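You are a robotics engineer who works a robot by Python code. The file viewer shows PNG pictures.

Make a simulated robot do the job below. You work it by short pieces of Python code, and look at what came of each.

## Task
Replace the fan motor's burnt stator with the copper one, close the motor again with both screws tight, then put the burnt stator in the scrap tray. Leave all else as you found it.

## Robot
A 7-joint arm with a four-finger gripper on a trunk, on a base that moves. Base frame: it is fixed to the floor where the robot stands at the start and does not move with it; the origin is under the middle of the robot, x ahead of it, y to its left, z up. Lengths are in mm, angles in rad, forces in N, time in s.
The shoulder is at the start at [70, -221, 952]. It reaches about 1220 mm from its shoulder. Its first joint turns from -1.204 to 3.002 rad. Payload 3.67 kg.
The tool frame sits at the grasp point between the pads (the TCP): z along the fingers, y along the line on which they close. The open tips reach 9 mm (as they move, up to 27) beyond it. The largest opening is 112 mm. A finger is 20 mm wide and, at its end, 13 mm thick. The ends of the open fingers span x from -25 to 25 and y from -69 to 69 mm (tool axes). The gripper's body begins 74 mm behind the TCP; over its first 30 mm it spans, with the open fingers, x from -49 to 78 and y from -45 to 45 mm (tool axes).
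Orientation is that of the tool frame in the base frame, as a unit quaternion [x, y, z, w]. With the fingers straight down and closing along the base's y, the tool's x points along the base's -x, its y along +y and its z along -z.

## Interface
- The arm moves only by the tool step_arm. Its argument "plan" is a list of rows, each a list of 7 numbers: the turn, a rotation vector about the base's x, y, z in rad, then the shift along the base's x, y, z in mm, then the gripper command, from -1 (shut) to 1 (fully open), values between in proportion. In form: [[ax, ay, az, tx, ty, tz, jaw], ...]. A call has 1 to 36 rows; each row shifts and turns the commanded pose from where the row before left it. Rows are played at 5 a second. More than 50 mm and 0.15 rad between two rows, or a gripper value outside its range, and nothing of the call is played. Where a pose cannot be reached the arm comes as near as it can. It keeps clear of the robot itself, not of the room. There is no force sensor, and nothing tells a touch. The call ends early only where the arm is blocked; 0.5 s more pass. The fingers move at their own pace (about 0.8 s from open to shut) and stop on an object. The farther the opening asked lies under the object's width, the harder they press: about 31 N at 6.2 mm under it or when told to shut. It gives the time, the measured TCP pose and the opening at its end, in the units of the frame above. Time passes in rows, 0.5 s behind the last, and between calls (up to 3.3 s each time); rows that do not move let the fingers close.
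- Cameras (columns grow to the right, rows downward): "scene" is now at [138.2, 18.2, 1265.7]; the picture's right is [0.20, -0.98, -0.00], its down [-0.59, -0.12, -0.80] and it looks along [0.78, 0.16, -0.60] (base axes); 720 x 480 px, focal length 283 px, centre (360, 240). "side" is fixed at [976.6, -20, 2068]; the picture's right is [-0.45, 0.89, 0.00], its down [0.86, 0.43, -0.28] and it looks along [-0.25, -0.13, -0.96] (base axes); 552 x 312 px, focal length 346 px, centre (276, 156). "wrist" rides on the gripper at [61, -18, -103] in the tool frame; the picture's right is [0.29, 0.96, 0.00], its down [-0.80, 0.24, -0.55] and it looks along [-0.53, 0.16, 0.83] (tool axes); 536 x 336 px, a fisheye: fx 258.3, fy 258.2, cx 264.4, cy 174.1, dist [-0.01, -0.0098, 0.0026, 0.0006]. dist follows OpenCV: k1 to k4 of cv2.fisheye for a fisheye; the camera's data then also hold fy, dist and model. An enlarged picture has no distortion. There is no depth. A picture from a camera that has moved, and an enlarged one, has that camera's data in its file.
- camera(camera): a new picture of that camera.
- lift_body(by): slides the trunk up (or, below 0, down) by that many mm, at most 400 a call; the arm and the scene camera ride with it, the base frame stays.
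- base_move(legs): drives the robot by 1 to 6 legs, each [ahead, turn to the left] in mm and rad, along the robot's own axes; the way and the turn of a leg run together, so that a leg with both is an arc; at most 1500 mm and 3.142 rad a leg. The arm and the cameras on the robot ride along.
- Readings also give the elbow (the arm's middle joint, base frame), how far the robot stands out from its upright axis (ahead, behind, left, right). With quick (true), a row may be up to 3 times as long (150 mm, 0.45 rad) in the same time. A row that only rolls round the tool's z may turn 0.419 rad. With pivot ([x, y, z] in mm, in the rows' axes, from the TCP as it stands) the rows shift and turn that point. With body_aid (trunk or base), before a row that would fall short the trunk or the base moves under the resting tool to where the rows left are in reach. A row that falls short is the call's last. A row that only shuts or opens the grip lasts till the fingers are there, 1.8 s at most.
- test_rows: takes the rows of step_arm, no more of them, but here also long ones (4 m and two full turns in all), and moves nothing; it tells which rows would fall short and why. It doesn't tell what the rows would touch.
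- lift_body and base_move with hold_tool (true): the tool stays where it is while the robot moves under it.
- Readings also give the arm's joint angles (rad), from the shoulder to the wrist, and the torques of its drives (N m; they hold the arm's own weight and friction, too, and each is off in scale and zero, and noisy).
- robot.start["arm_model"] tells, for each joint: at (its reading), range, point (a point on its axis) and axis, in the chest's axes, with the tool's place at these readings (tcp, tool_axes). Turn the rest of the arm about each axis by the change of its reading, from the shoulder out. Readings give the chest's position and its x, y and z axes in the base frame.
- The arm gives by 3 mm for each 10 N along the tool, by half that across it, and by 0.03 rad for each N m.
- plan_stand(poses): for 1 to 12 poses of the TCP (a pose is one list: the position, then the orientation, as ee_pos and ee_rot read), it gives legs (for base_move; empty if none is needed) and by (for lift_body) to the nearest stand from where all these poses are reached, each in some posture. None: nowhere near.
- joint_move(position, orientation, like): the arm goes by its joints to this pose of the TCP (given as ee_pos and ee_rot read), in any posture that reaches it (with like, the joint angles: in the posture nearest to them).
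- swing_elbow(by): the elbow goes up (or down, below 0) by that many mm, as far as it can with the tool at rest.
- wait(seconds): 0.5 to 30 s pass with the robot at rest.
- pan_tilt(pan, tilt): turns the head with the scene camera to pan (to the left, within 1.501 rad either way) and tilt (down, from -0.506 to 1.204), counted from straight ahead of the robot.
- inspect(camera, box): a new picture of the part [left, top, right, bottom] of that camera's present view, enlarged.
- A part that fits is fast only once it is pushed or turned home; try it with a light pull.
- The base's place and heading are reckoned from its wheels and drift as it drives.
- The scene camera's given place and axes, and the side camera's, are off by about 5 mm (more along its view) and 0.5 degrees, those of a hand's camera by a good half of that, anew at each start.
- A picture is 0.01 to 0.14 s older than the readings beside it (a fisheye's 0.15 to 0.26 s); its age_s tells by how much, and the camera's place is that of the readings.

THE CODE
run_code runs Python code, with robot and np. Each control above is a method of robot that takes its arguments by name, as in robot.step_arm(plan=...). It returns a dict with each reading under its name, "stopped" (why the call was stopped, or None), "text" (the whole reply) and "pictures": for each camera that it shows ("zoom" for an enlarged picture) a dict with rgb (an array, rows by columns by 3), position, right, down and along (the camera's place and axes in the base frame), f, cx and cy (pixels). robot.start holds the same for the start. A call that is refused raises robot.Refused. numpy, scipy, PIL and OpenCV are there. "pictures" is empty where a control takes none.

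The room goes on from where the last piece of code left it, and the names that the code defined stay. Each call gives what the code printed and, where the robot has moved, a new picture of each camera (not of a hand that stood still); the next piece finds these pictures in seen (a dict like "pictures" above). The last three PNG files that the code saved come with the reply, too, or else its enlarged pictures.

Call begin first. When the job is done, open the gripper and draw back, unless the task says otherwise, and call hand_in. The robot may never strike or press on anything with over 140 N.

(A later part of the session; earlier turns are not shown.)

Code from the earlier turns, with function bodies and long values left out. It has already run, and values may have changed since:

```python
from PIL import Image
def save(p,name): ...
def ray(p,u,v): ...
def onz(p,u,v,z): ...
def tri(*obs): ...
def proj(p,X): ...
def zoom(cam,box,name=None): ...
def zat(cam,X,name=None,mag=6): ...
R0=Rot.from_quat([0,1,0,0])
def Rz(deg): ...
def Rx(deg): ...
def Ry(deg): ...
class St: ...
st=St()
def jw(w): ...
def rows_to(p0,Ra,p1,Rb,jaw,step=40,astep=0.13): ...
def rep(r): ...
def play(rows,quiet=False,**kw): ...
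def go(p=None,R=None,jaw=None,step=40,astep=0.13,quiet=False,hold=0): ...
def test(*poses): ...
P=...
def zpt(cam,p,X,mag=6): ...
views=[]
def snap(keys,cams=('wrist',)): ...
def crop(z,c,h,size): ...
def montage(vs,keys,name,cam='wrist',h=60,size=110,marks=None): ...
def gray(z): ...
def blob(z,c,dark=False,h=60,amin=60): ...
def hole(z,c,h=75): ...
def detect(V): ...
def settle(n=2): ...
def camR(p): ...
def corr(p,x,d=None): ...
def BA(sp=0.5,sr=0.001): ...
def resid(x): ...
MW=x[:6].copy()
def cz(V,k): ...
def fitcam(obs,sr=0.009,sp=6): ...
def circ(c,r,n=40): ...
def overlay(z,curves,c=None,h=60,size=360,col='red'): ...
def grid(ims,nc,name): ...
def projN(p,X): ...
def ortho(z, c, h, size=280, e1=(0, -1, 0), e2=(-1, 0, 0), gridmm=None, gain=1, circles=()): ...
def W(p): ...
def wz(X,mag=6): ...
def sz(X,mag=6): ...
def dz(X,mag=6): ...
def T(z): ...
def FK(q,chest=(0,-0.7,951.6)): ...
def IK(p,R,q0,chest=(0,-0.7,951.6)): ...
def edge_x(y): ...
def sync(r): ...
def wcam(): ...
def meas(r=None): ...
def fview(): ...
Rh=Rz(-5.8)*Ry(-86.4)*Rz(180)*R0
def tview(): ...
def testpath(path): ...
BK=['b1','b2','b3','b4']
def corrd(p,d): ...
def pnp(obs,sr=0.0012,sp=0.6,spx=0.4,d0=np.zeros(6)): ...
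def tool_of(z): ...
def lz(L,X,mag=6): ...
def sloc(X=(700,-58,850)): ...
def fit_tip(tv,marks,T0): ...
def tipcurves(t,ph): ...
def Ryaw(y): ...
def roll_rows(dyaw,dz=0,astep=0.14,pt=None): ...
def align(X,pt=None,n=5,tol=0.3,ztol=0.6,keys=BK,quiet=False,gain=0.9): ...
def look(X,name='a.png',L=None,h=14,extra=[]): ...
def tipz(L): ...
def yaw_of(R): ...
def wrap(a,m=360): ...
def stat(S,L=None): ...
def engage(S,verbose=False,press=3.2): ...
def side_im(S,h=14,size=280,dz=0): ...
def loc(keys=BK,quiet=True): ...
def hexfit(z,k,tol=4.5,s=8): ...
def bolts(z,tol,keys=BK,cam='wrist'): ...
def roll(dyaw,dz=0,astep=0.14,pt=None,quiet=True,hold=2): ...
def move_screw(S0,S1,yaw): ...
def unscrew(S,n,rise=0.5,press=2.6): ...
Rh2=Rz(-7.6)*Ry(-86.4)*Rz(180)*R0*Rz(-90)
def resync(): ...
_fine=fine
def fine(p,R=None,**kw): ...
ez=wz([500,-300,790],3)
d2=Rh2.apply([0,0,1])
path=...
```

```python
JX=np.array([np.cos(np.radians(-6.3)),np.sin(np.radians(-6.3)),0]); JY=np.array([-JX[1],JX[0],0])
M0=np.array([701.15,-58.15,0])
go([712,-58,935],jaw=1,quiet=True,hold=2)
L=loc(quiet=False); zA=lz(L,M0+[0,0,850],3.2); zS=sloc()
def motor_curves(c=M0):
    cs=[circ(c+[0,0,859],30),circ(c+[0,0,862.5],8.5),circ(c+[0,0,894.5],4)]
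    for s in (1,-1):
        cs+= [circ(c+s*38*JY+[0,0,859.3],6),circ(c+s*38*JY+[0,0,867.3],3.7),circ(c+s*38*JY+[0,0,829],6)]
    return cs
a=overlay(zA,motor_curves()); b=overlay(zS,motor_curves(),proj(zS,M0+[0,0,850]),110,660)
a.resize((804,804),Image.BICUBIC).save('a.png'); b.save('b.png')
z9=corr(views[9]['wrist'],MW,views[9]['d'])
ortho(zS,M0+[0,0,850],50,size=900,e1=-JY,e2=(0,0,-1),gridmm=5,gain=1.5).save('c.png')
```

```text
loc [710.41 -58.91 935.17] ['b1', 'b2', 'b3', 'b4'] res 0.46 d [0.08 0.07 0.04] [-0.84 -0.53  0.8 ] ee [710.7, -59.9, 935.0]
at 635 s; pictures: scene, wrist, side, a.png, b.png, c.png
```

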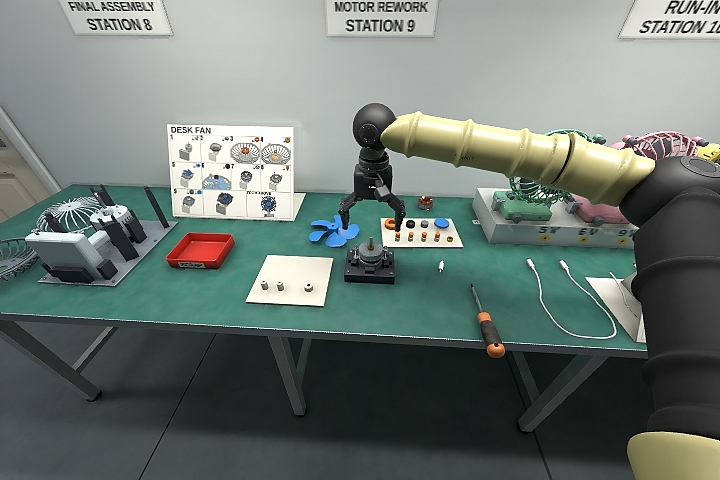

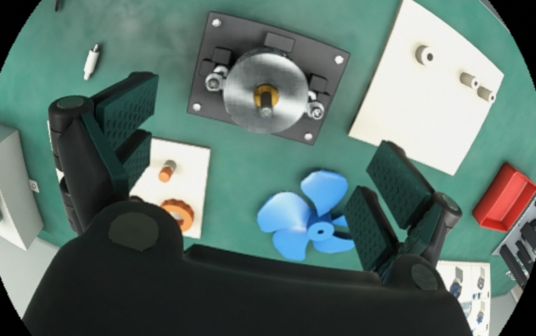

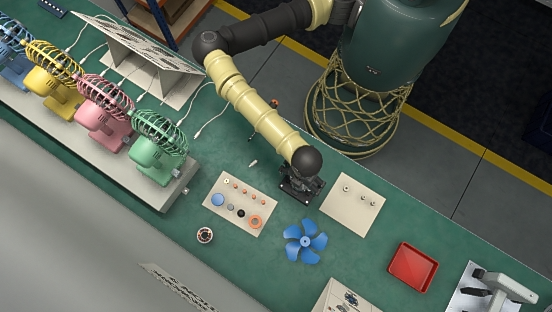

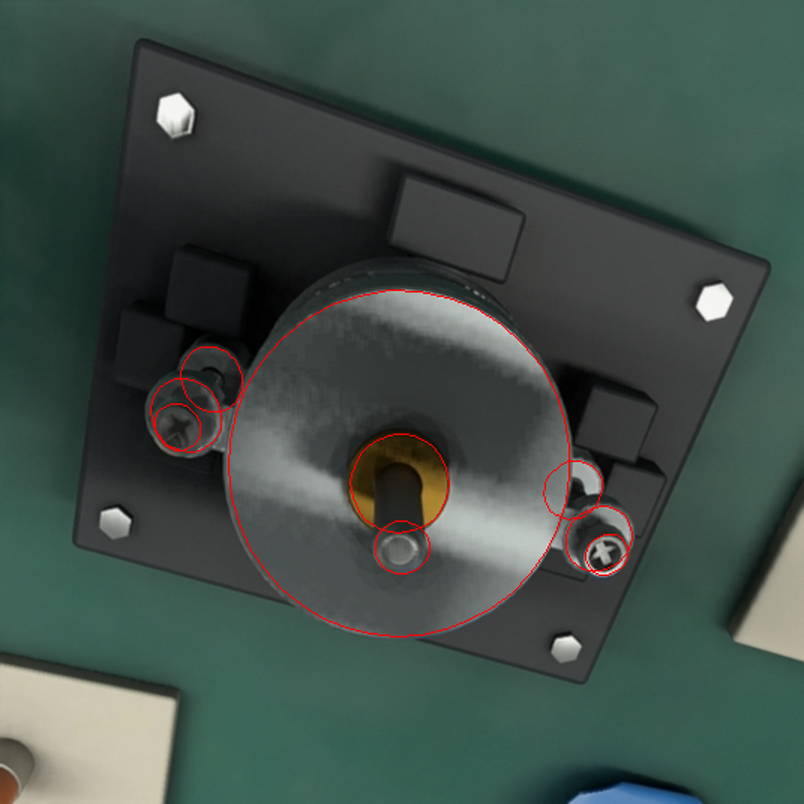

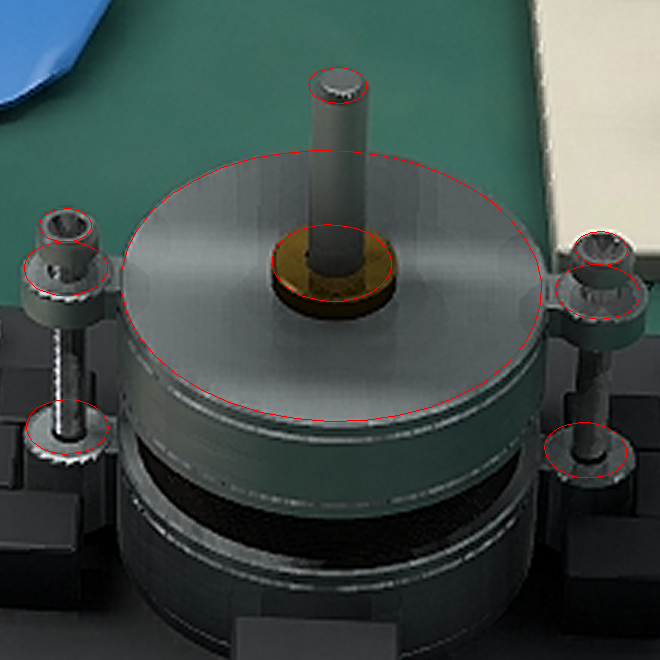

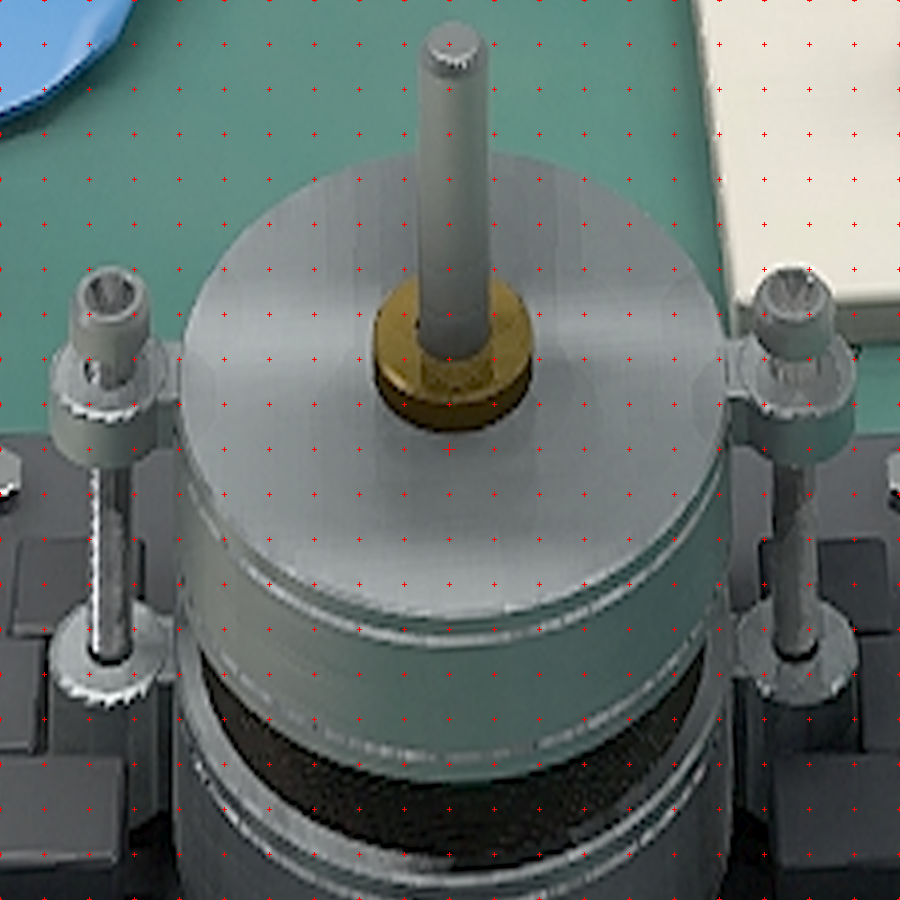

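```python
GP=np.array([15.,0,0]); Rj=Rz(-6.3)*R0
SL=np.array([705.3,-20.7,0]); SR=np.array([697.3,-96.2,0])
resync()
go(SL+[0,0,925]-Rj.apply(GP),Rj,jaw=jw(22),step=20,quiet=True,hold=2)
align(SL+[0,0,925],pt=GP,n=1)
go(st.p+[0,0,-27],step=8,quiet=True,hold=1)
align(SL+[0,0,897],pt=GP,n=2,tol=0.6,ztol=1)
go(st.p+[0,0,-10],step=3,quiet=True,hold=1)
L=align(SL+[0,0,886.6],pt=GP,n=3,tol=0.5,ztol=0.6)
def look2(X,L=None,h=25,name='a.png',mag=5,zX=None):
    L=L or loc(); z=sloc(); 
    if zX is not None: z=corrd(sz(zX),z['d'])
    zz=lz(L,X,mag)
    a=ortho(z,X,h,size=536,e1=-JY,e2=(0,0,-1),gridmm=5,gain=1.6)
    b=Image.fromarray(zz['rgb']).point(lambda v:int(255*(v/255)**0.7))
    grid([a,b],2,name); return z,zz
look2(SL+[0,0,862],L);
```

```text
align 0 [-0.57 -0.48  0.24] ['b1', 'b2', 'b3', 'b4'] tilt [-0.23 -0.05]
  align 1 [-0.39 -0.92  0.6 ] ['b1', 'b2', 'b3', 'b4'] tilt [-0.22 -0.02]
  align 0 [ 0.61 -0.73  0.67] ['b1', 'b2', 'b3', 'b4'] tilt [-0.09  0.02]
  align 1 [-0.41  0.83  0.2 ] ['b1', 'b2', 'b4'] tilt [-0.11  0.04]
  align 2 [-0.28 -0.69 -1.95] ['b1', 'b2', 'b4'] tilt [-0.15  0.01]
  align 0 [-0.55 -0.07 -2.12] ['b1', 'b2', 'b4'] tilt [-0.22  0.03]
  align 1 [-0.21 -0.63  0.42] ['b1', 'b2', 'b4'] tilt [-0.21 -0.02]
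  align 2 [-0.35 -0.32 -0.29] ['b1', 'b2', 'b4'] tilt [-0.16 -0.01]
at 642 s; pictures: scene, wrist, side, a.png
```

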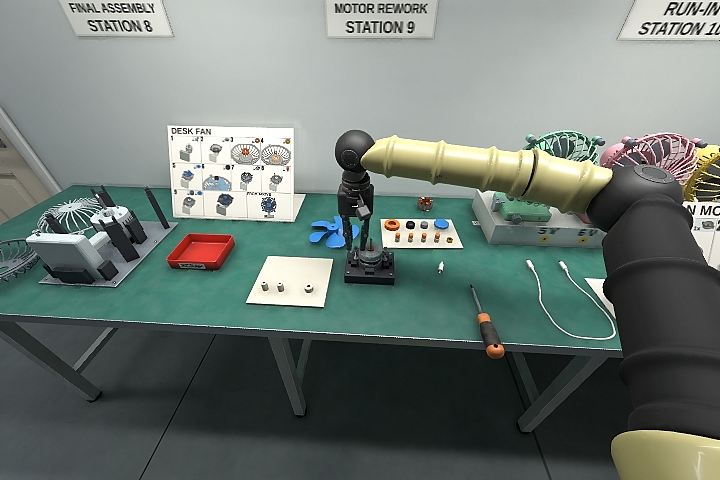

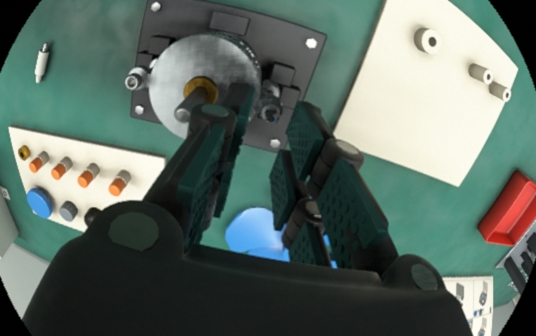

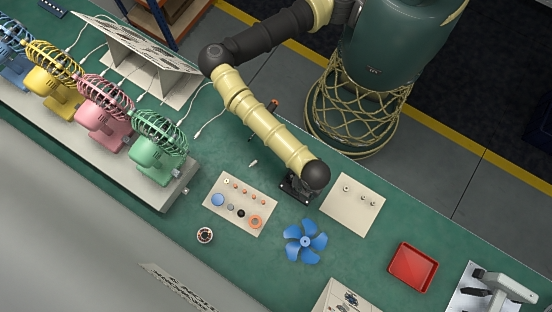

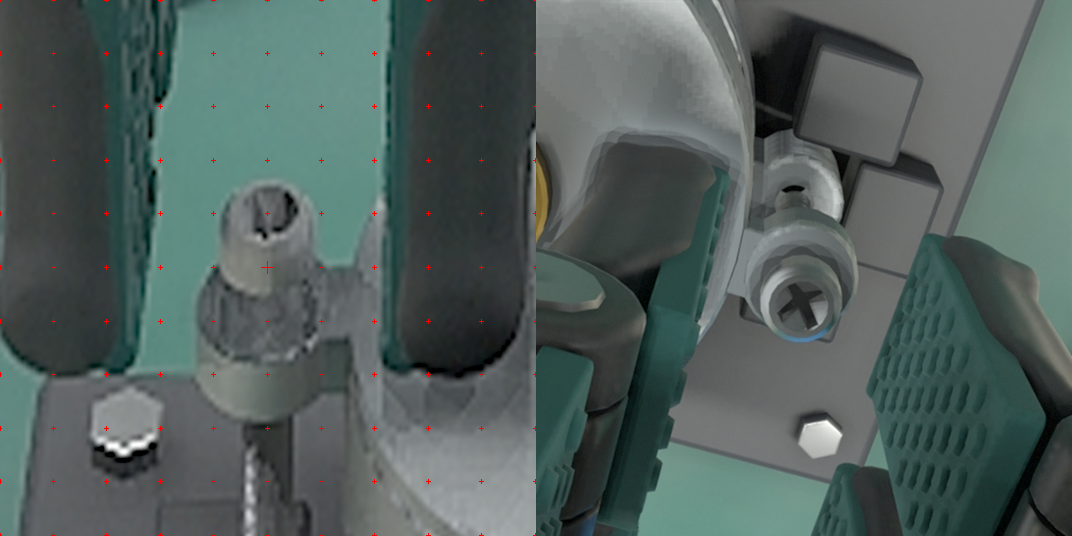

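```python
r=go(jaw=jw(3),hold=3); L=loc(quiet=False); gL=L; 
ims=[]
def sim_(X,h=30,size=450): return ortho(sloc(),X,h,size=size,e1=-JY,e2=(0,0,-1),gridmm=5,gain=1.6)
ims.append(sim_(SL+[0,0,848]))
for dzz in (2.5,2.5):
    r=go(st.p+[0,0,dzz],step=1.25,hold=1); L=loc(quiet=False); ims.append(sim_(SL+[0,0,848]))
grid(ims,3,'a.png')
```

```text
t 643.5 pos [719.8 -23.2 886.5] err [ 0.6   0.11 -0.97] rerr(deg) [ 0.    0.   -0.12] w 9.3 stop None
   q [ 1.73  0.55  1.53  1.78  1.72  1.59 -1.8 ] tau [44.6  -1.7  21.37 -3.85 -0.55  0.02  0.02]
loc [719.96 -22.4  886.86] ['b1', 'b2', 'b4'] res 0.59 d [-0.07  0.   -0.07] [-0.72  0.48  0.27] ee [719.8, -23.2, 886.5]
t 644.4 pos [721.4 -22.3 889. ] err [ 2.2   1.01 -0.97] rerr(deg) [ 0.12  0.11 -0.01] w 9.3 stop None
   q [ 1.74  0.55  1.53  1.78  1.72  1.59 -1.8 ] tau [44.38 -1.38 21.04 -3.62 -0.29 -0.13  0.07]
loc [720.29 -21.62 889.65] ['b1', 'b2', 'b4'] res 0.39 d [-0.07  0.02 -0.13] [ 0.21 -0.14  0.02] ee [721.4, -22.3, 889.0]
t 645.1 pos [719.8 -21.8 891. ] err [ 0.6   1.51 -1.47] rerr(deg) [ 0.11 -0.01 -0.01] w 9.3 stop None
   q [ 1.74  0.55  1.54  1.78  1.72  1.59 -1.8 ] tau [45.22 -2.04 21.42 -3.33 -0.15 -0.07  0.12]
loc [720.32 -21.75 890.82] ['b1', 'b2', 'b4'] res 0.66 d [-0.09 -0.02 -0.06] [ 0.06 -0.53 -0.49] ee [719.8, -21.8, 891.0]
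at 645 s; pictures: scene, wrist, side, a.png
```

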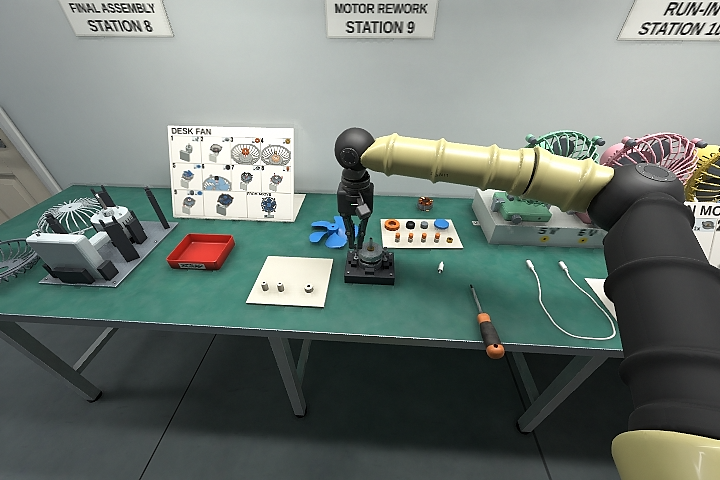

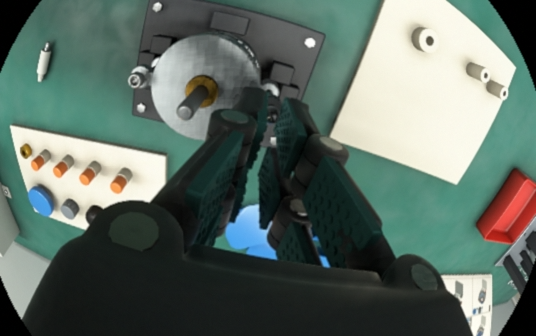

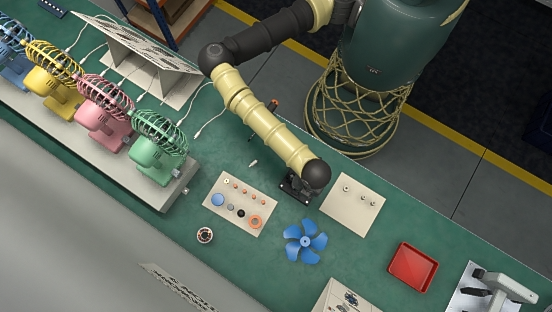

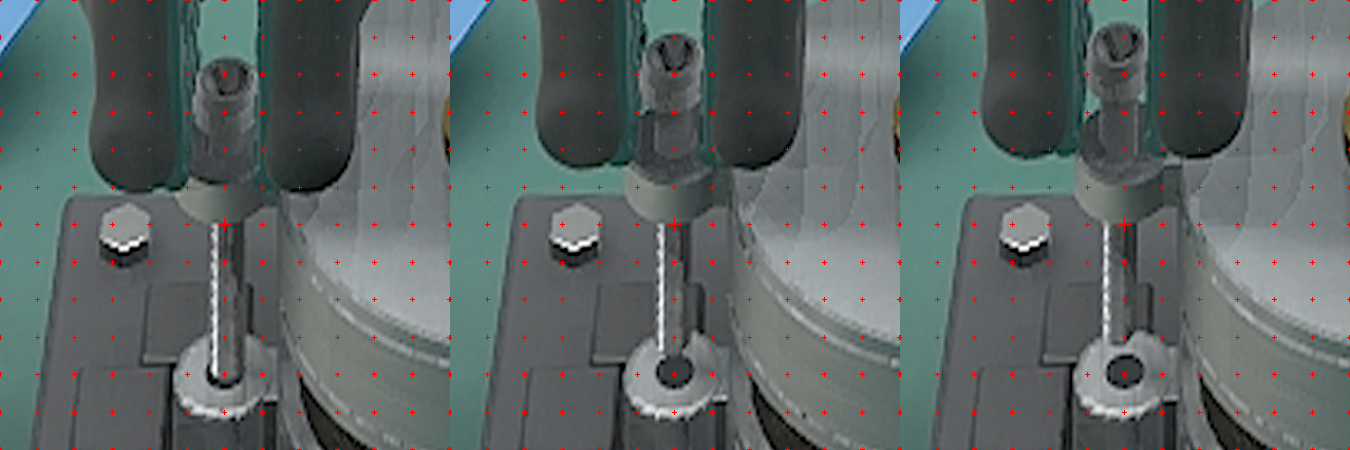

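```python
ims=[]
tgt=gL.p.copy()
for i in range(4):
    e=tgt-L.p; r=go(st.p+[0.7*e[0],0.7*e[1],9],step=2.5,hold=1,quiet=True); L=loc(); print(L.p-tgt,r['gripper_width'],r['joint torques'][0])
    if i in(0,2,3): ims.append(sim_(SL+[0,0,870],h=40))
grid(ims,3,'a.png')
```

```text
[ 0.43  0.2  14.2 ] 9.3 45.27
[ 0.36  0.17 23.18] 9.3 44.59
[-1.07 -0.13 31.38] 9.3 45.16
[ 0.83 -0.19 39.76] 9.3 44.84
at 650 s; pictures: scene, wrist, side, a.png
```

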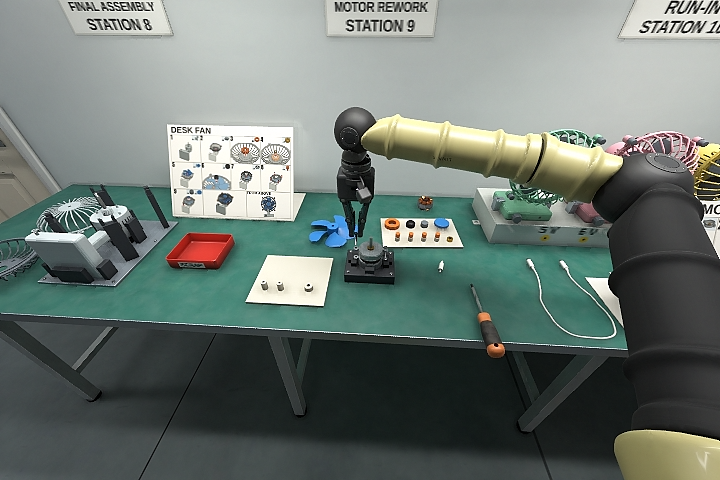

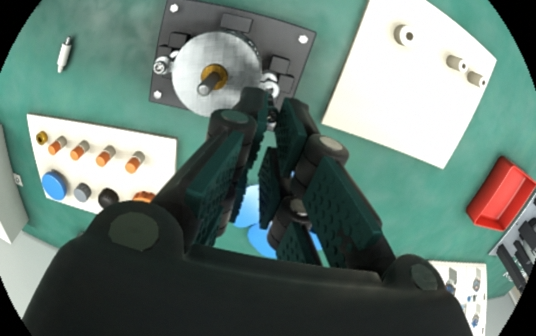

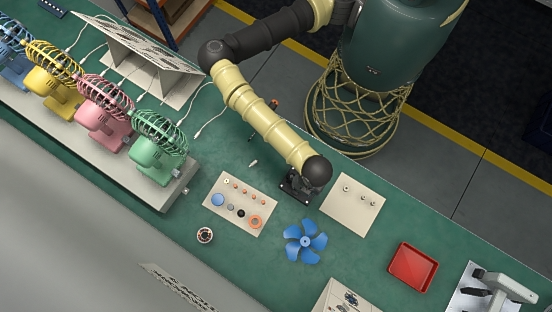

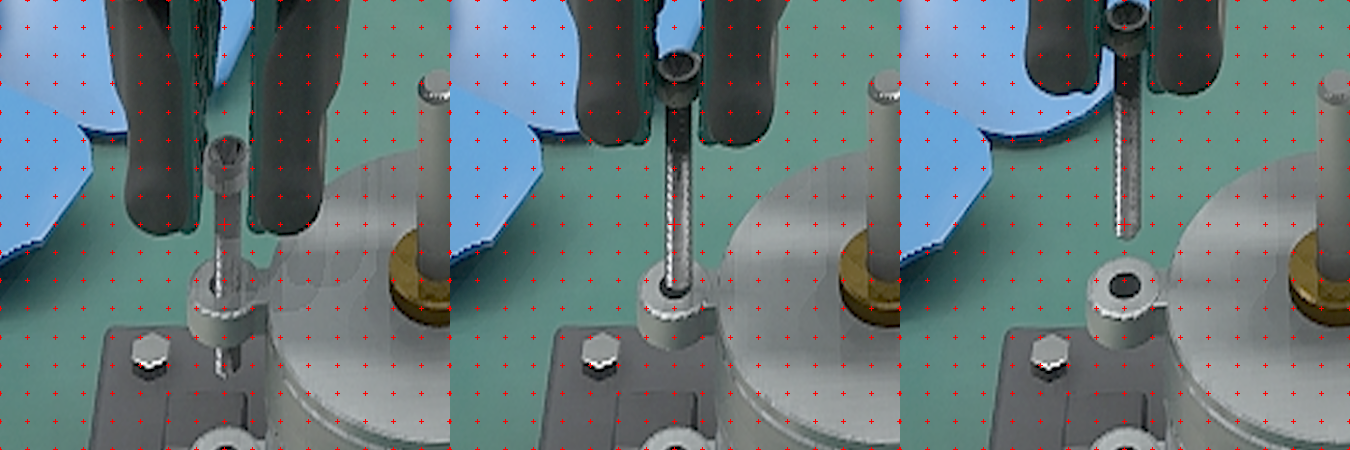

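```python
HK=['h1','h2','h3','b1','b2']
go(st.p+[0,0,10],quiet=True); resync()
SP=np.array([15.,0,59.3])
go(P['h1']+[0,0,110]-Rj.apply(SP)+[0,0,-40],step=20,quiet=True)
go(P['h1']+[0,0,14]-Rj.apply(SP),step=12,quiet=True,hold=2)
def sloc2():
    z=sz([660,110,810],4); obs=[]
    for k,q in bolts(z,0).items(): obs.append((z,k,q))
    d,res=pnp(obs,sr=0.005,sp=1.5); 
    z=corrd(sz([640,160,820],6),d); obs2=[]
    for k in ('h1','h2','h3'):
        q=hole(z,proj(z,P[k]),h=22)
        if q is not None and np.linalg.norm(q-proj(z,P[k]))<6: obs2.append((z,k,q))
    d2,res=pnp(obs2,sr=0.002,sp=0.5); z=corrd(z,d2); z['n']=len(obs2); return z
def screw_curves(L,tip,head=None):
    head=np.array([15.,0,19.3]) if head is None else head
    f=lambda X:L.p+L.R.apply(X)
    return [[f(head),f(tip)],[f(X) for X in circ(tip-[0,0,0.6],2)],[f(X) for X in circ(head,3.7)]]
def screw_view(L,zs,tip,head=None,tgt=None,name='a.png',hs=50,hw=110):
    X=L.p+L.R.apply(tip); zz=lz(L,X); cs=screw_curves(L,tip,head)
    if tgt is not None: cs.append(circ(tgt,2.9))
    g=lambda z:dict(z,rgb=(255*(z['rgb']/255.)**0.6).astype('uint8'))
    a=overlay(g(zs),cs,proj(zs,X+[0,0,10]),hs,600); b=overlay(g(zz),cs,proj(zz,X)+[0,40],hw,600); grid([a,b],2,name); return zs,zz,proj(zs,X+[0,0,10]),proj(zz,X)+[0,40]
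L=loc(HK,quiet=False); zs=sloc2(); print(zs['n'])
SV=screw_view(L,zs,SP,tgt=P['h1'])
```

```text
loc [655.57 211.27 885.91] ['h2', 'h3', 'b1'] res 0.14 d [-0.01 -0.04 -0.02] [0.36 0.63 0.56] ee [655.7, 211.3, 886.6]
3
at 655 s; pictures: scene, wrist, side, a.png
```

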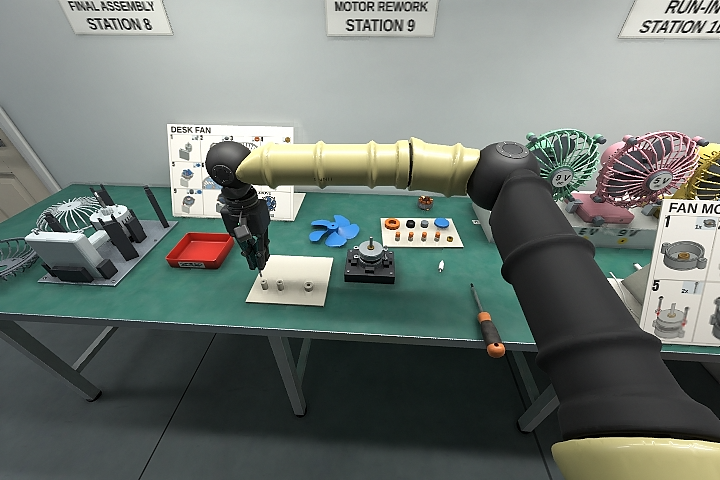

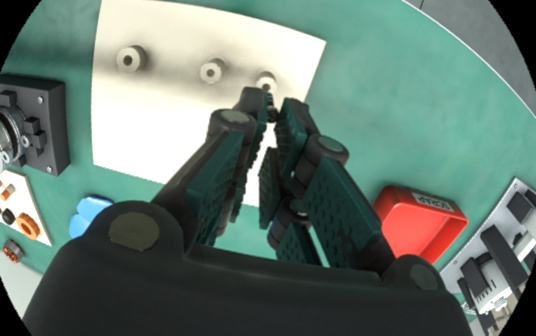

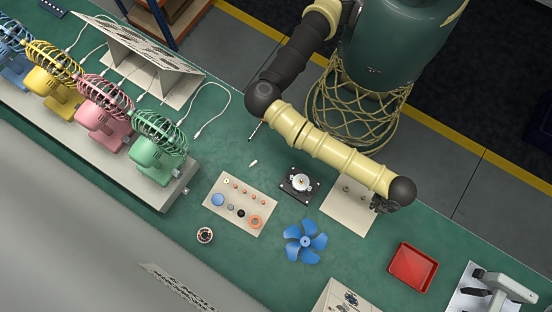

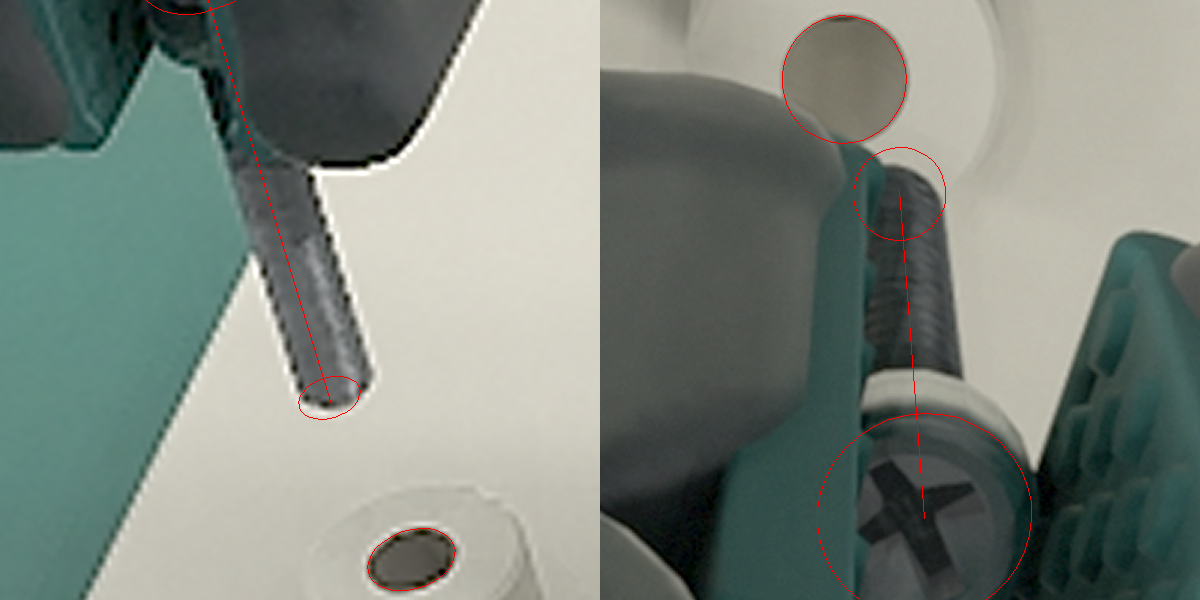

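```python
def click_tri(SV,L,a,b,hs=50,hw=110):
    zs,zz,cs,cw=SV
    qa=cs+(np.array(a)+.5-300)*2*hs/600; qb=cw+(np.array(b)-[600,0]+.5-300)*2*hw/600
    X,e=tri((zs,*qa),(zz,*qb)); t=L.R.inv().apply(X-L.p); print('tool pt',t,e); return t
SP=click_tri(SV,L,(336,386),(897,210))+[0,0,0.6]
L=align(P['h1']+[0,0,8],pt=SP,keys=HK,n=1)
go(st.p+[0,0,-6],step=3,quiet=True,hold=1)
L=align(P['h1']+[0,0,2],pt=SP,keys=HK,n=5,tol=0.35,ztol=1.0)
SV=screw_view(L,sloc2(),SP,tgt=P['h1'])
```

```text
tool pt [14.31 -0.1  58.36] [0.18 0.18]
  align 0 [-1.17 -2.24 -7.17] ['h2', 'h3', 'b1', 'b2'] tilt [0.09 0.06]
  align 1 [ 0.45  0.2  -0.37] ['h3', 'b1'] tilt [0.05 0.07]
  align 0 [-0.77 -0.39 -0.8 ] ['h3', 'b1'] tilt [-0.06  0.02]
  align 1 [0.46 1.59 0.13] ['h3', 'b1'] tilt [0.17 0.15]
  align 2 [ 0.5  -0.58  0.85] ['h3', 'b1'] tilt [0.09 0.02]
  align 3 [ 0.35 -0.38  0.06] ['h3', 'b1'] tilt [0.09 0.02]
  align 4 [ 0.21 -0.21 -0.53] ['h3', 'b1', 'b2'] tilt [0.14 0.06]
at 660 s; pictures: scene, wrist, side, a.png
```

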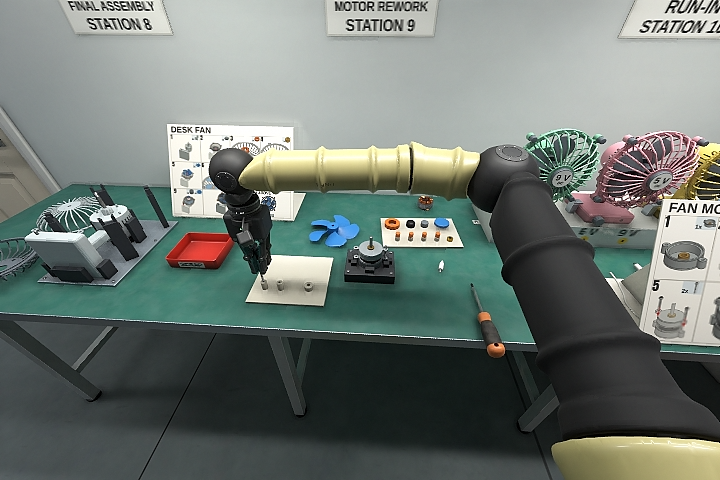

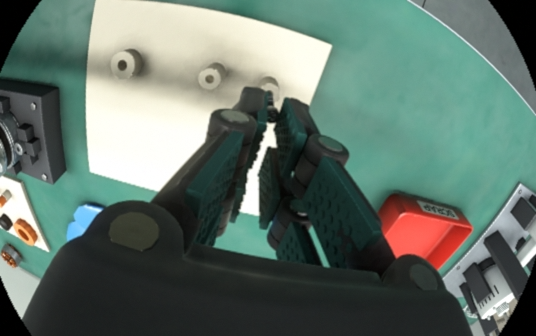

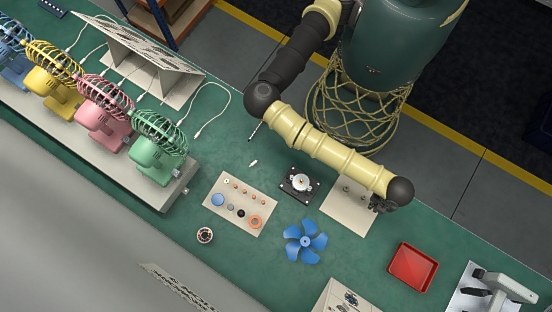

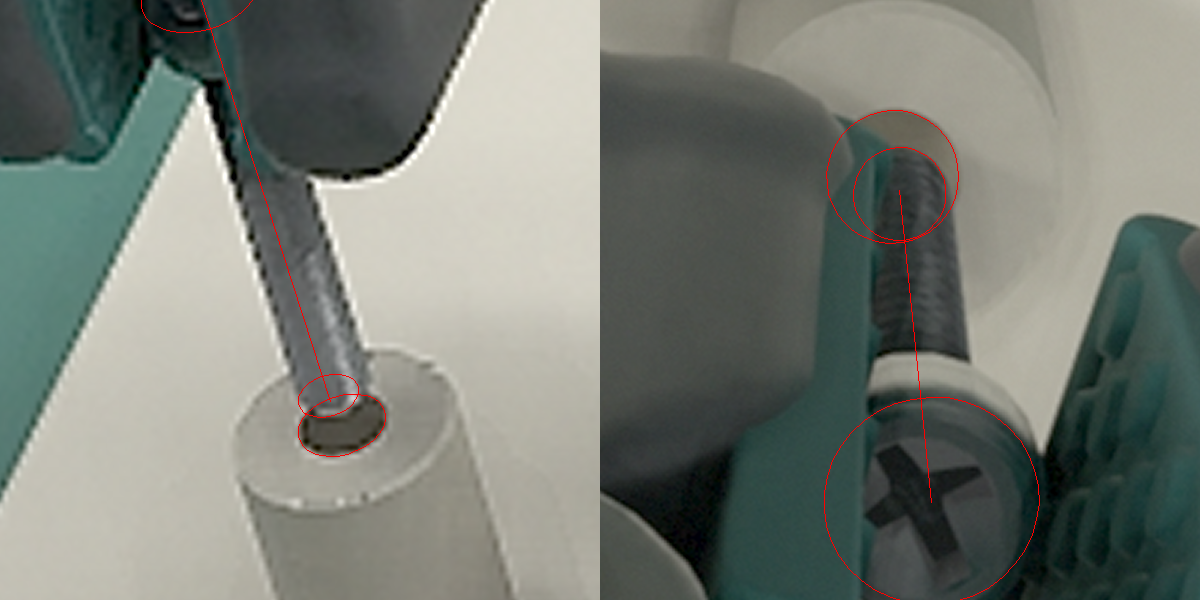

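```python
def descend(tgt,pt,steps,keys=BK,gain=0.6,step=2):
    L=loc(keys)
    for dzz in steps:
        e=np.array(tgt)-(L.p+L.R.apply(pt)); z0=L.p[2]
        r=go(st.p+[gain*e[0],gain*e[1],-dzz],step=step,hold=1,quiet=True); L=loc(keys)
        print(' cmd',-dzz,'moved %.1f'%(L.p[2]-z0),'pt-tgt',L.p+L.R.apply(pt)-tgt,'n',L.n,'w',r['gripper_width'],'tau',np.array(r['joint torques'][:4]))
    return L
L=descend(P['h1'],SP,[3,2.5],HK,gain=0.3)
SV=screw_view(L,sloc2(),SP,tgt=P['h1'])
```

```text
cmd -3 moved -2.4 pt-tgt [-0.69 -0.85  0.15] n 2 w 9.3 tau [45.32  0.98 21.52 -4.15]
 cmd -2.5 moved -3.1 pt-tgt [ 0.07 -0.68 -2.98] n 3 w 9.3 tau [45.47  1.86 21.39 -3.55]
at 661 s; pictures: scene, wrist, side, a.png
```

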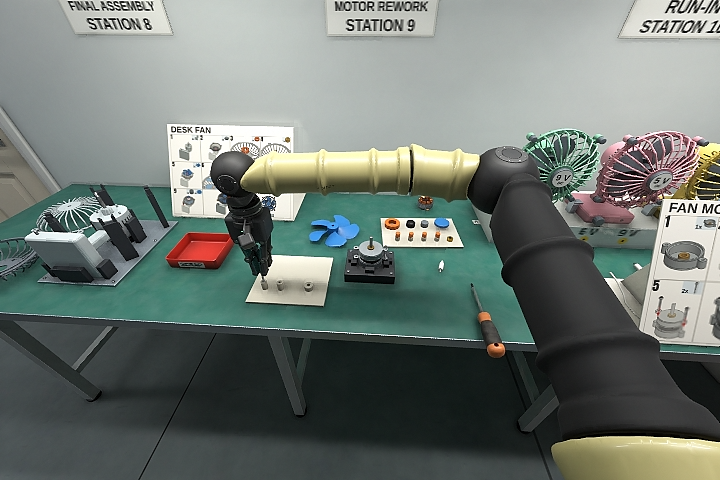

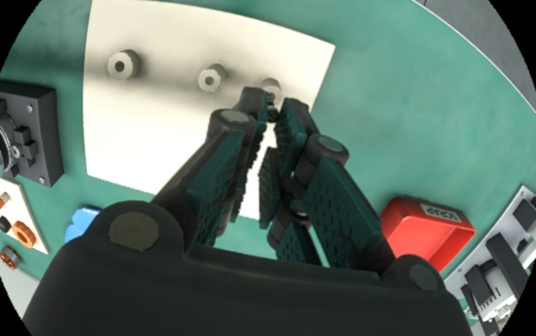

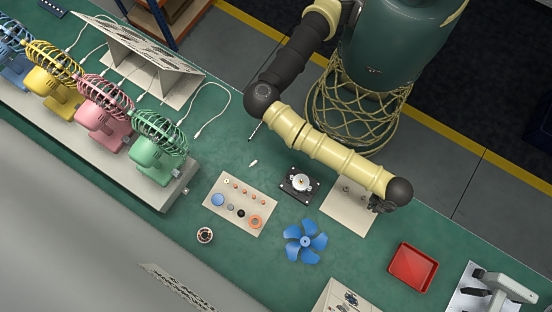

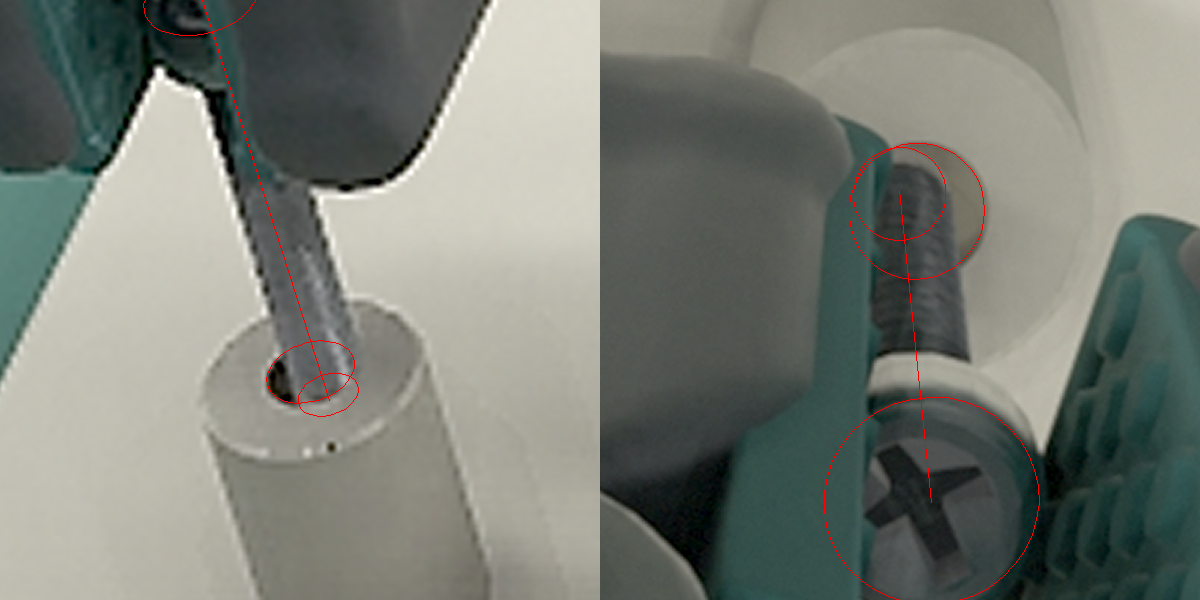

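```python
L=descend(P['h1'],SP,[6,6,5,2,1.2],HK,gain=0.5)
SV=screw_view(L,sloc2(),SP,tgt=P['h1'])
```

```text
cmd -6 moved -5.4 pt-tgt [-0.11 -0.   -8.14] n 2 w 9.3 tau [45.26  1.43 21.77 -3.14]
 cmd -6 moved -5.4 pt-tgt [ -0.5   -0.69 -13.52] n 2 w 9.3 tau [45.12  1.48 20.96 -3.93]
 cmd -5 moved -5.8 pt-tgt [  0.06   0.68 -19.34] n 2 w 9.3 tau [45.34  1.24 21.32 -3.51]
 cmd -2 moved -2.7 pt-tgt [  0.57   0.15 -22.01] n 3 w 9.3 tau [45.62  1.58 21.58 -3.12]
 cmd -1.2 moved -0.7 pt-tgt [  0.71   0.16 -22.72] n 2 w 9.3 tau [45.91  1.13 21.32 -3.3 ]
at 666 s; pictures: scene, wrist, side, a.png
```

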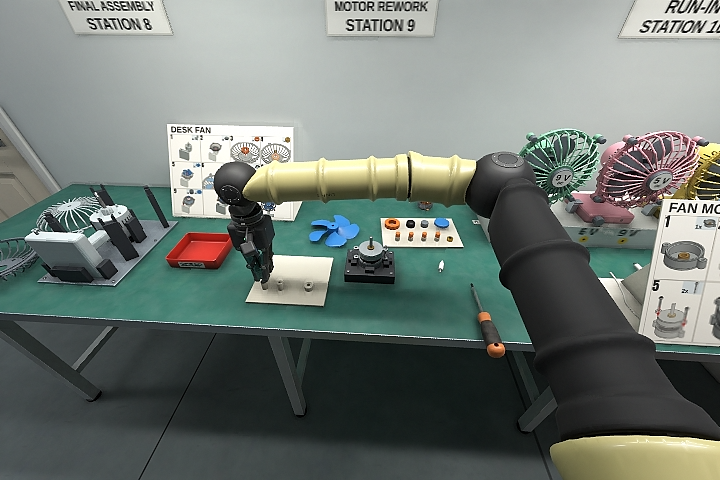

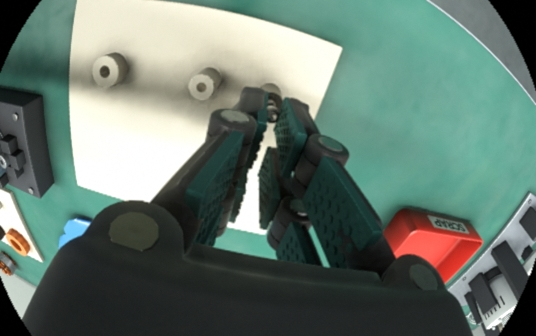

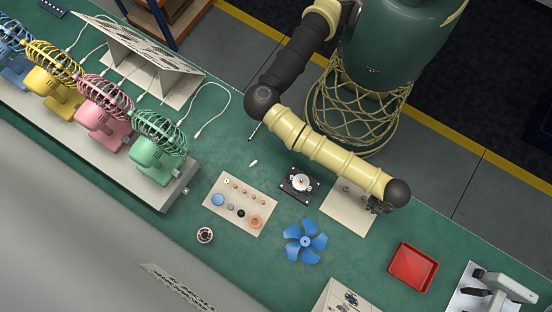

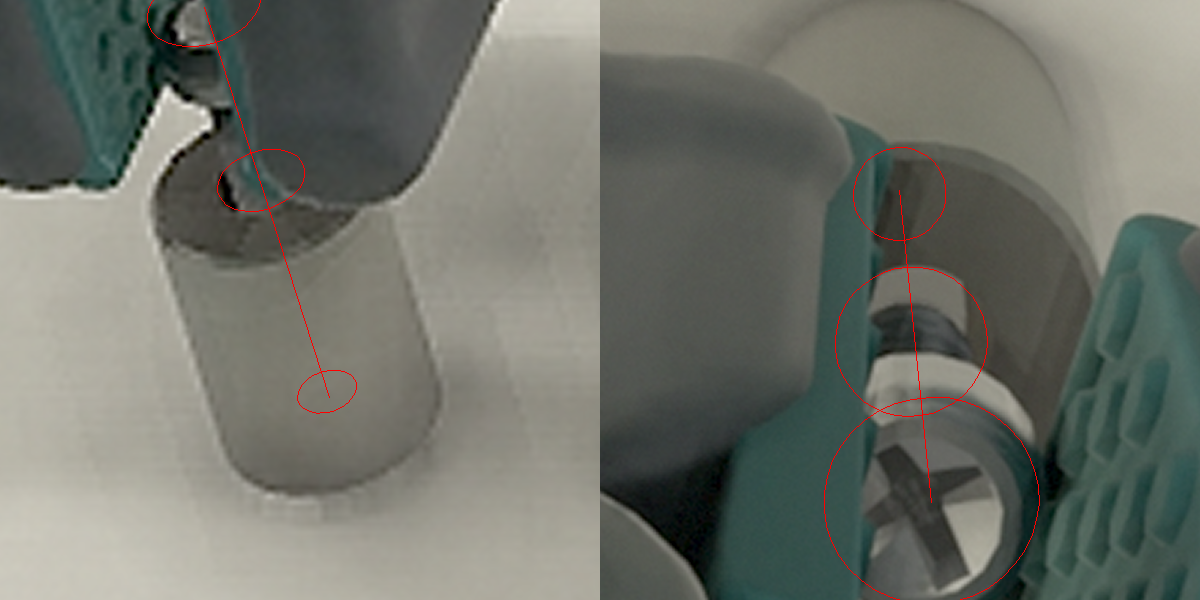

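```python
L=descend(P['h1'],SP,[1.0],HK,gain=0.5)
go(jaw=jw(20),hold=3,quiet=True)
go(st.p+[0,0,25],step=8,quiet=True,hold=1)
save(sloc2(),'b.png')
resync()
go([680,60,935],step=30,quiet=True)
go(SR+[0,0,935]-Rj.apply(GP),Rj,jaw=jw(22),step=25,quiet=True,hold=2)
L=align(SR+[0,0,925],pt=GP,n=1)
ortho(lz(L,SR+[0,0,867]),SR+[0,0,867.2],10,size=400,gridmm=2,circles=[3.7],gain=1.4).save('c.png')
```

```text
cmd -1.0 moved -1.2 pt-tgt [  0.76  -0.07 -23.88] n 3 w 9.3 tau [44.64  0.91 20.03 -2.29]
  align 0 [ -2.17   0.71 -11.33] ['b1', 'b2', 'b3'] tilt [0.08 0.22]
  align 1 [ 0.64  1.14 -0.74] ['b2', 'b3'] tilt [0.24 0.19]
at 673 s; pictures: scene, wrist, side, b.png, c.png
```

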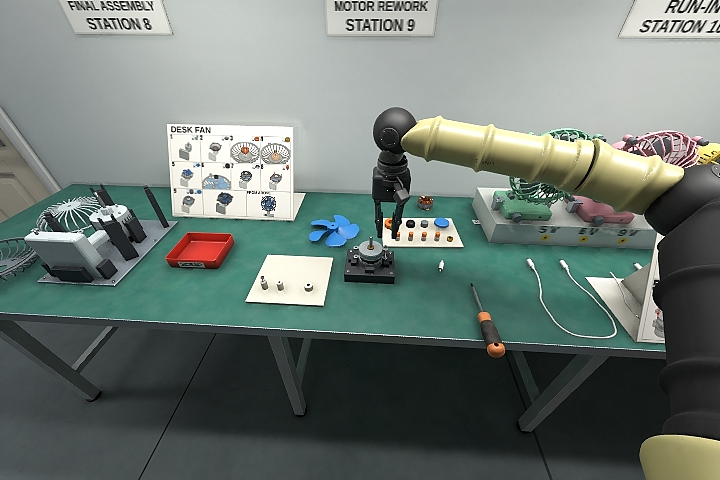

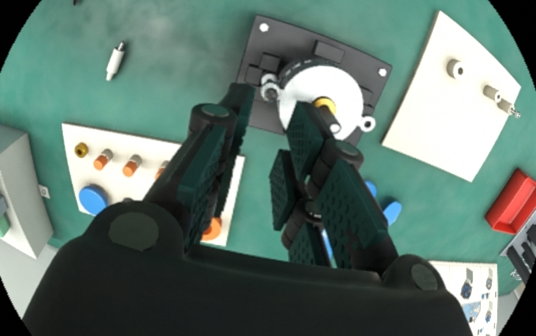

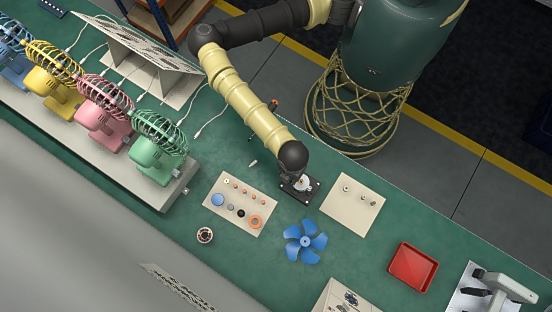

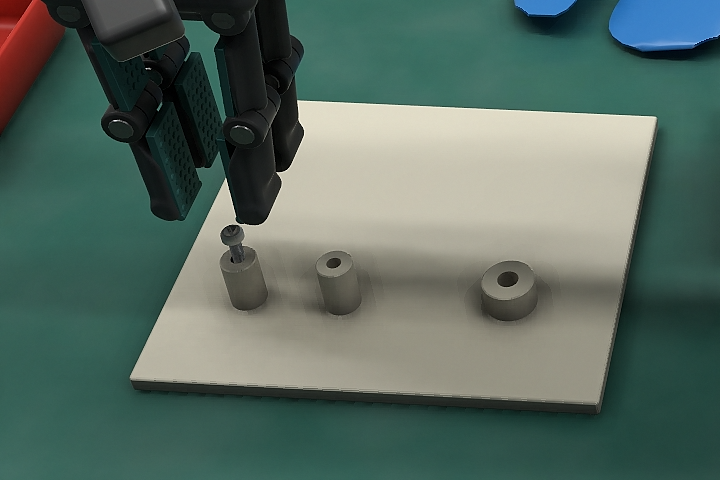

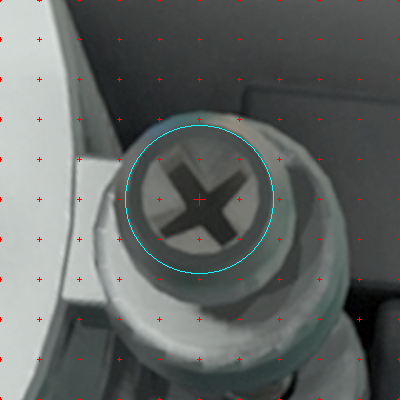

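```python
go(st.p+[L.e[0]*.7,L.e[1]*.7,-27],step=8,quiet=True,hold=1)
align(SR+[0,0,897],pt=GP,n=1,tol=0.6,ztol=1)
L=descend(SR+[0,0,886.6],GP,[5,4],gain=0.6)
L=align(SR+[0,0,886.6],pt=GP,n=3,tol=0.5,ztol=0.6)
r=go(jaw=jw(3),hold=3); L=loc(quiet=False); gR=L
ims=[sim_(SR+[0,0,848])]
for dzz in (2.5,2.5):
    r=go(st.p+[0,0,dzz],step=1.25,hold=1); L=loc(quiet=False); ims.append(sim_(SR+[0,0,848]))
grid(ims,3,'a.png')
```

```text
align 0 [ 1.45 -0.73 -3.54] ['b2', 'b3'] tilt [0.1  0.37]
  align 1 [0.25 0.14 3.38] ['b2', 'b3'] tilt [0.04 0.23]
 cmd -5 moved -3.2 pt-tgt [-0.98 -0.1   3.81] n 2 w 21.5 tau [42.43 -3.23 21.26 -3.55]
 cmd -4 moved -4.1 pt-tgt [ 0.87  0.22 -0.29] n 2 w 21.5 tau [41.91 -2.29 20.97 -3.87]
  align 0 [-0.87 -0.22  0.29] ['b2', 'b3'] tilt [0.06 0.17]
  align 1 [-0.05  0.12  0.54] ['b2', 'b3'] tilt [0.2  0.31]
t 678.7 pos [711.  -98.9 884.7] err [-0.96 -1.78 -1.18] rerr(deg) [ 0.24  0.1  -0.12] w 8.7 stop None
   q [ 1.75  0.69  1.52  1.85  1.72  1.59 -1.87] tau [42.31 -3.5  21.03 -3.56 -0.28 -0.03  0.1 ]
loc [711.82 -98.15 885.47] ['b1', 'b2', 'b3'] res 0.43 d [0.02 0.1  0.04] [ 0.85 -0.44 -0.17] ee [711.0, -98.9, 884.7]
t 680.1 pos [711.8 -97.7 886.9] err [-0.16 -0.58 -1.48] rerr(deg) [ 0.45 -0.14 -0.12] w 8.7 stop None
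   q [ 1.74  0.69  1.53  1.85  1.72  1.6  -1.87] tau [42.87 -2.1  21.16 -2.81 -0.23 -0.02  0.12]
loc [712.23 -97.12 888.33] ['b1', 'b2', 'b3'] res 0.13 d [0.02 0.02 0.03] [ 0.75  0.43 -0.69] ee [711.8, -97.7, 886.9]
t 680.9 pos [711.5 -97.5 890.9] err [-0.46 -0.38  0.02] rerr(deg) [ 0.33 -0.25 -0.12] w 8.7 stop None
   q [ 1.74  0.69  1.54  1.85  1.72  1.6  -1.87] tau [43.   -2.62 21.27 -3.17 -0.22 -0.1   0.12]
loc [712.51 -96.72 889.92] ['b1', 'b2', 'b3'] res 0.16 d [ 0.    0.04 -0.  ] [ 0.23  0.3  -1.46] ee [711.5, -97.5, 890.9]
at 681 s; pictures: scene, wrist, side, a.png
```

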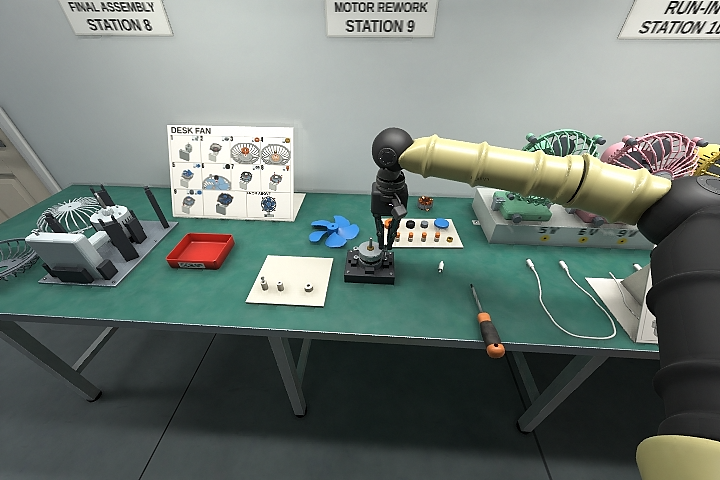

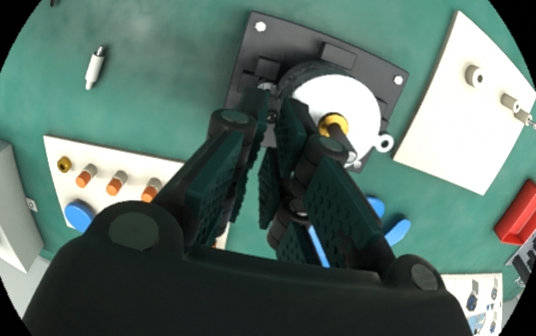

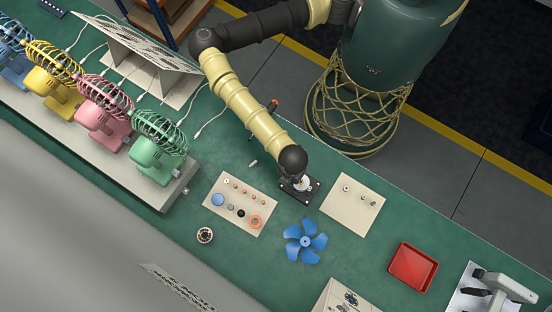

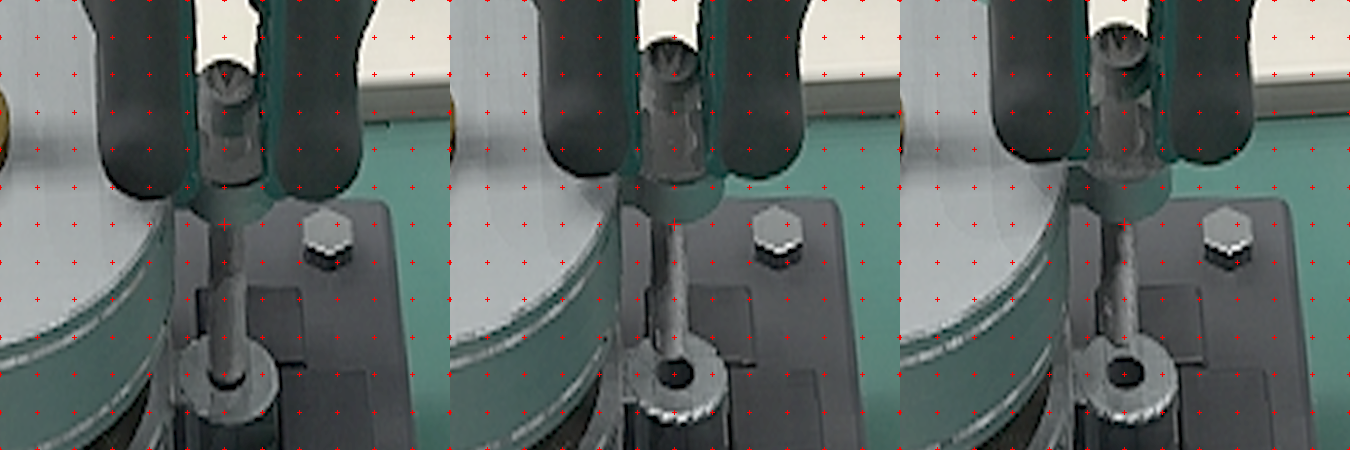

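```python
tgt=gR.p.copy()+[0.2,0.2,0]
for i in range(4):
    e=tgt-L.p; r=go(st.p+[0.6*e[0],0.6*e[1],9],step=2.5,hold=1,quiet=True); L=loc(); print(L.p-tgt,r['gripper_width'],r['joint torques'][0])
sim_(SR+[0,0,870],h=40).save('b.png')
go(st.p+[0,0,40],step=10,quiet=True); resync()
SP=np.array([15.,0,58.0])
go(P['h2']+[0,0,95]-Rj.apply(SP),step=20,quiet=True)
go(P['h2']+[0,0,16]-Rj.apply(SP),step=12,quiet=True,hold=2)
L=loc(HK,quiet=False); zs=sloc2(); print(zs['n'])
SV=screw_view(L,zs,SP,tgt=P['h2'])
```

```text
[-0.58 -0.67 13.61] 8.7 42.54
[ 0.05 -0.61 22.09] 8.7 42.81
[-0.08 -0.01 30.48] 8.7 42.69
[ 0.42  1.04 41.23] 8.7 42.86
loc [651.12 169.32 886.15] ['h3', 'b1', 'b2'] res 0.46 d [ 0.   -0.1  -0.02] [-0.38  1.01 -0.72] ee [651.9, 167.6, 886.1]
2
at 693 s; pictures: scene, wrist, side, b.png, a.png
```

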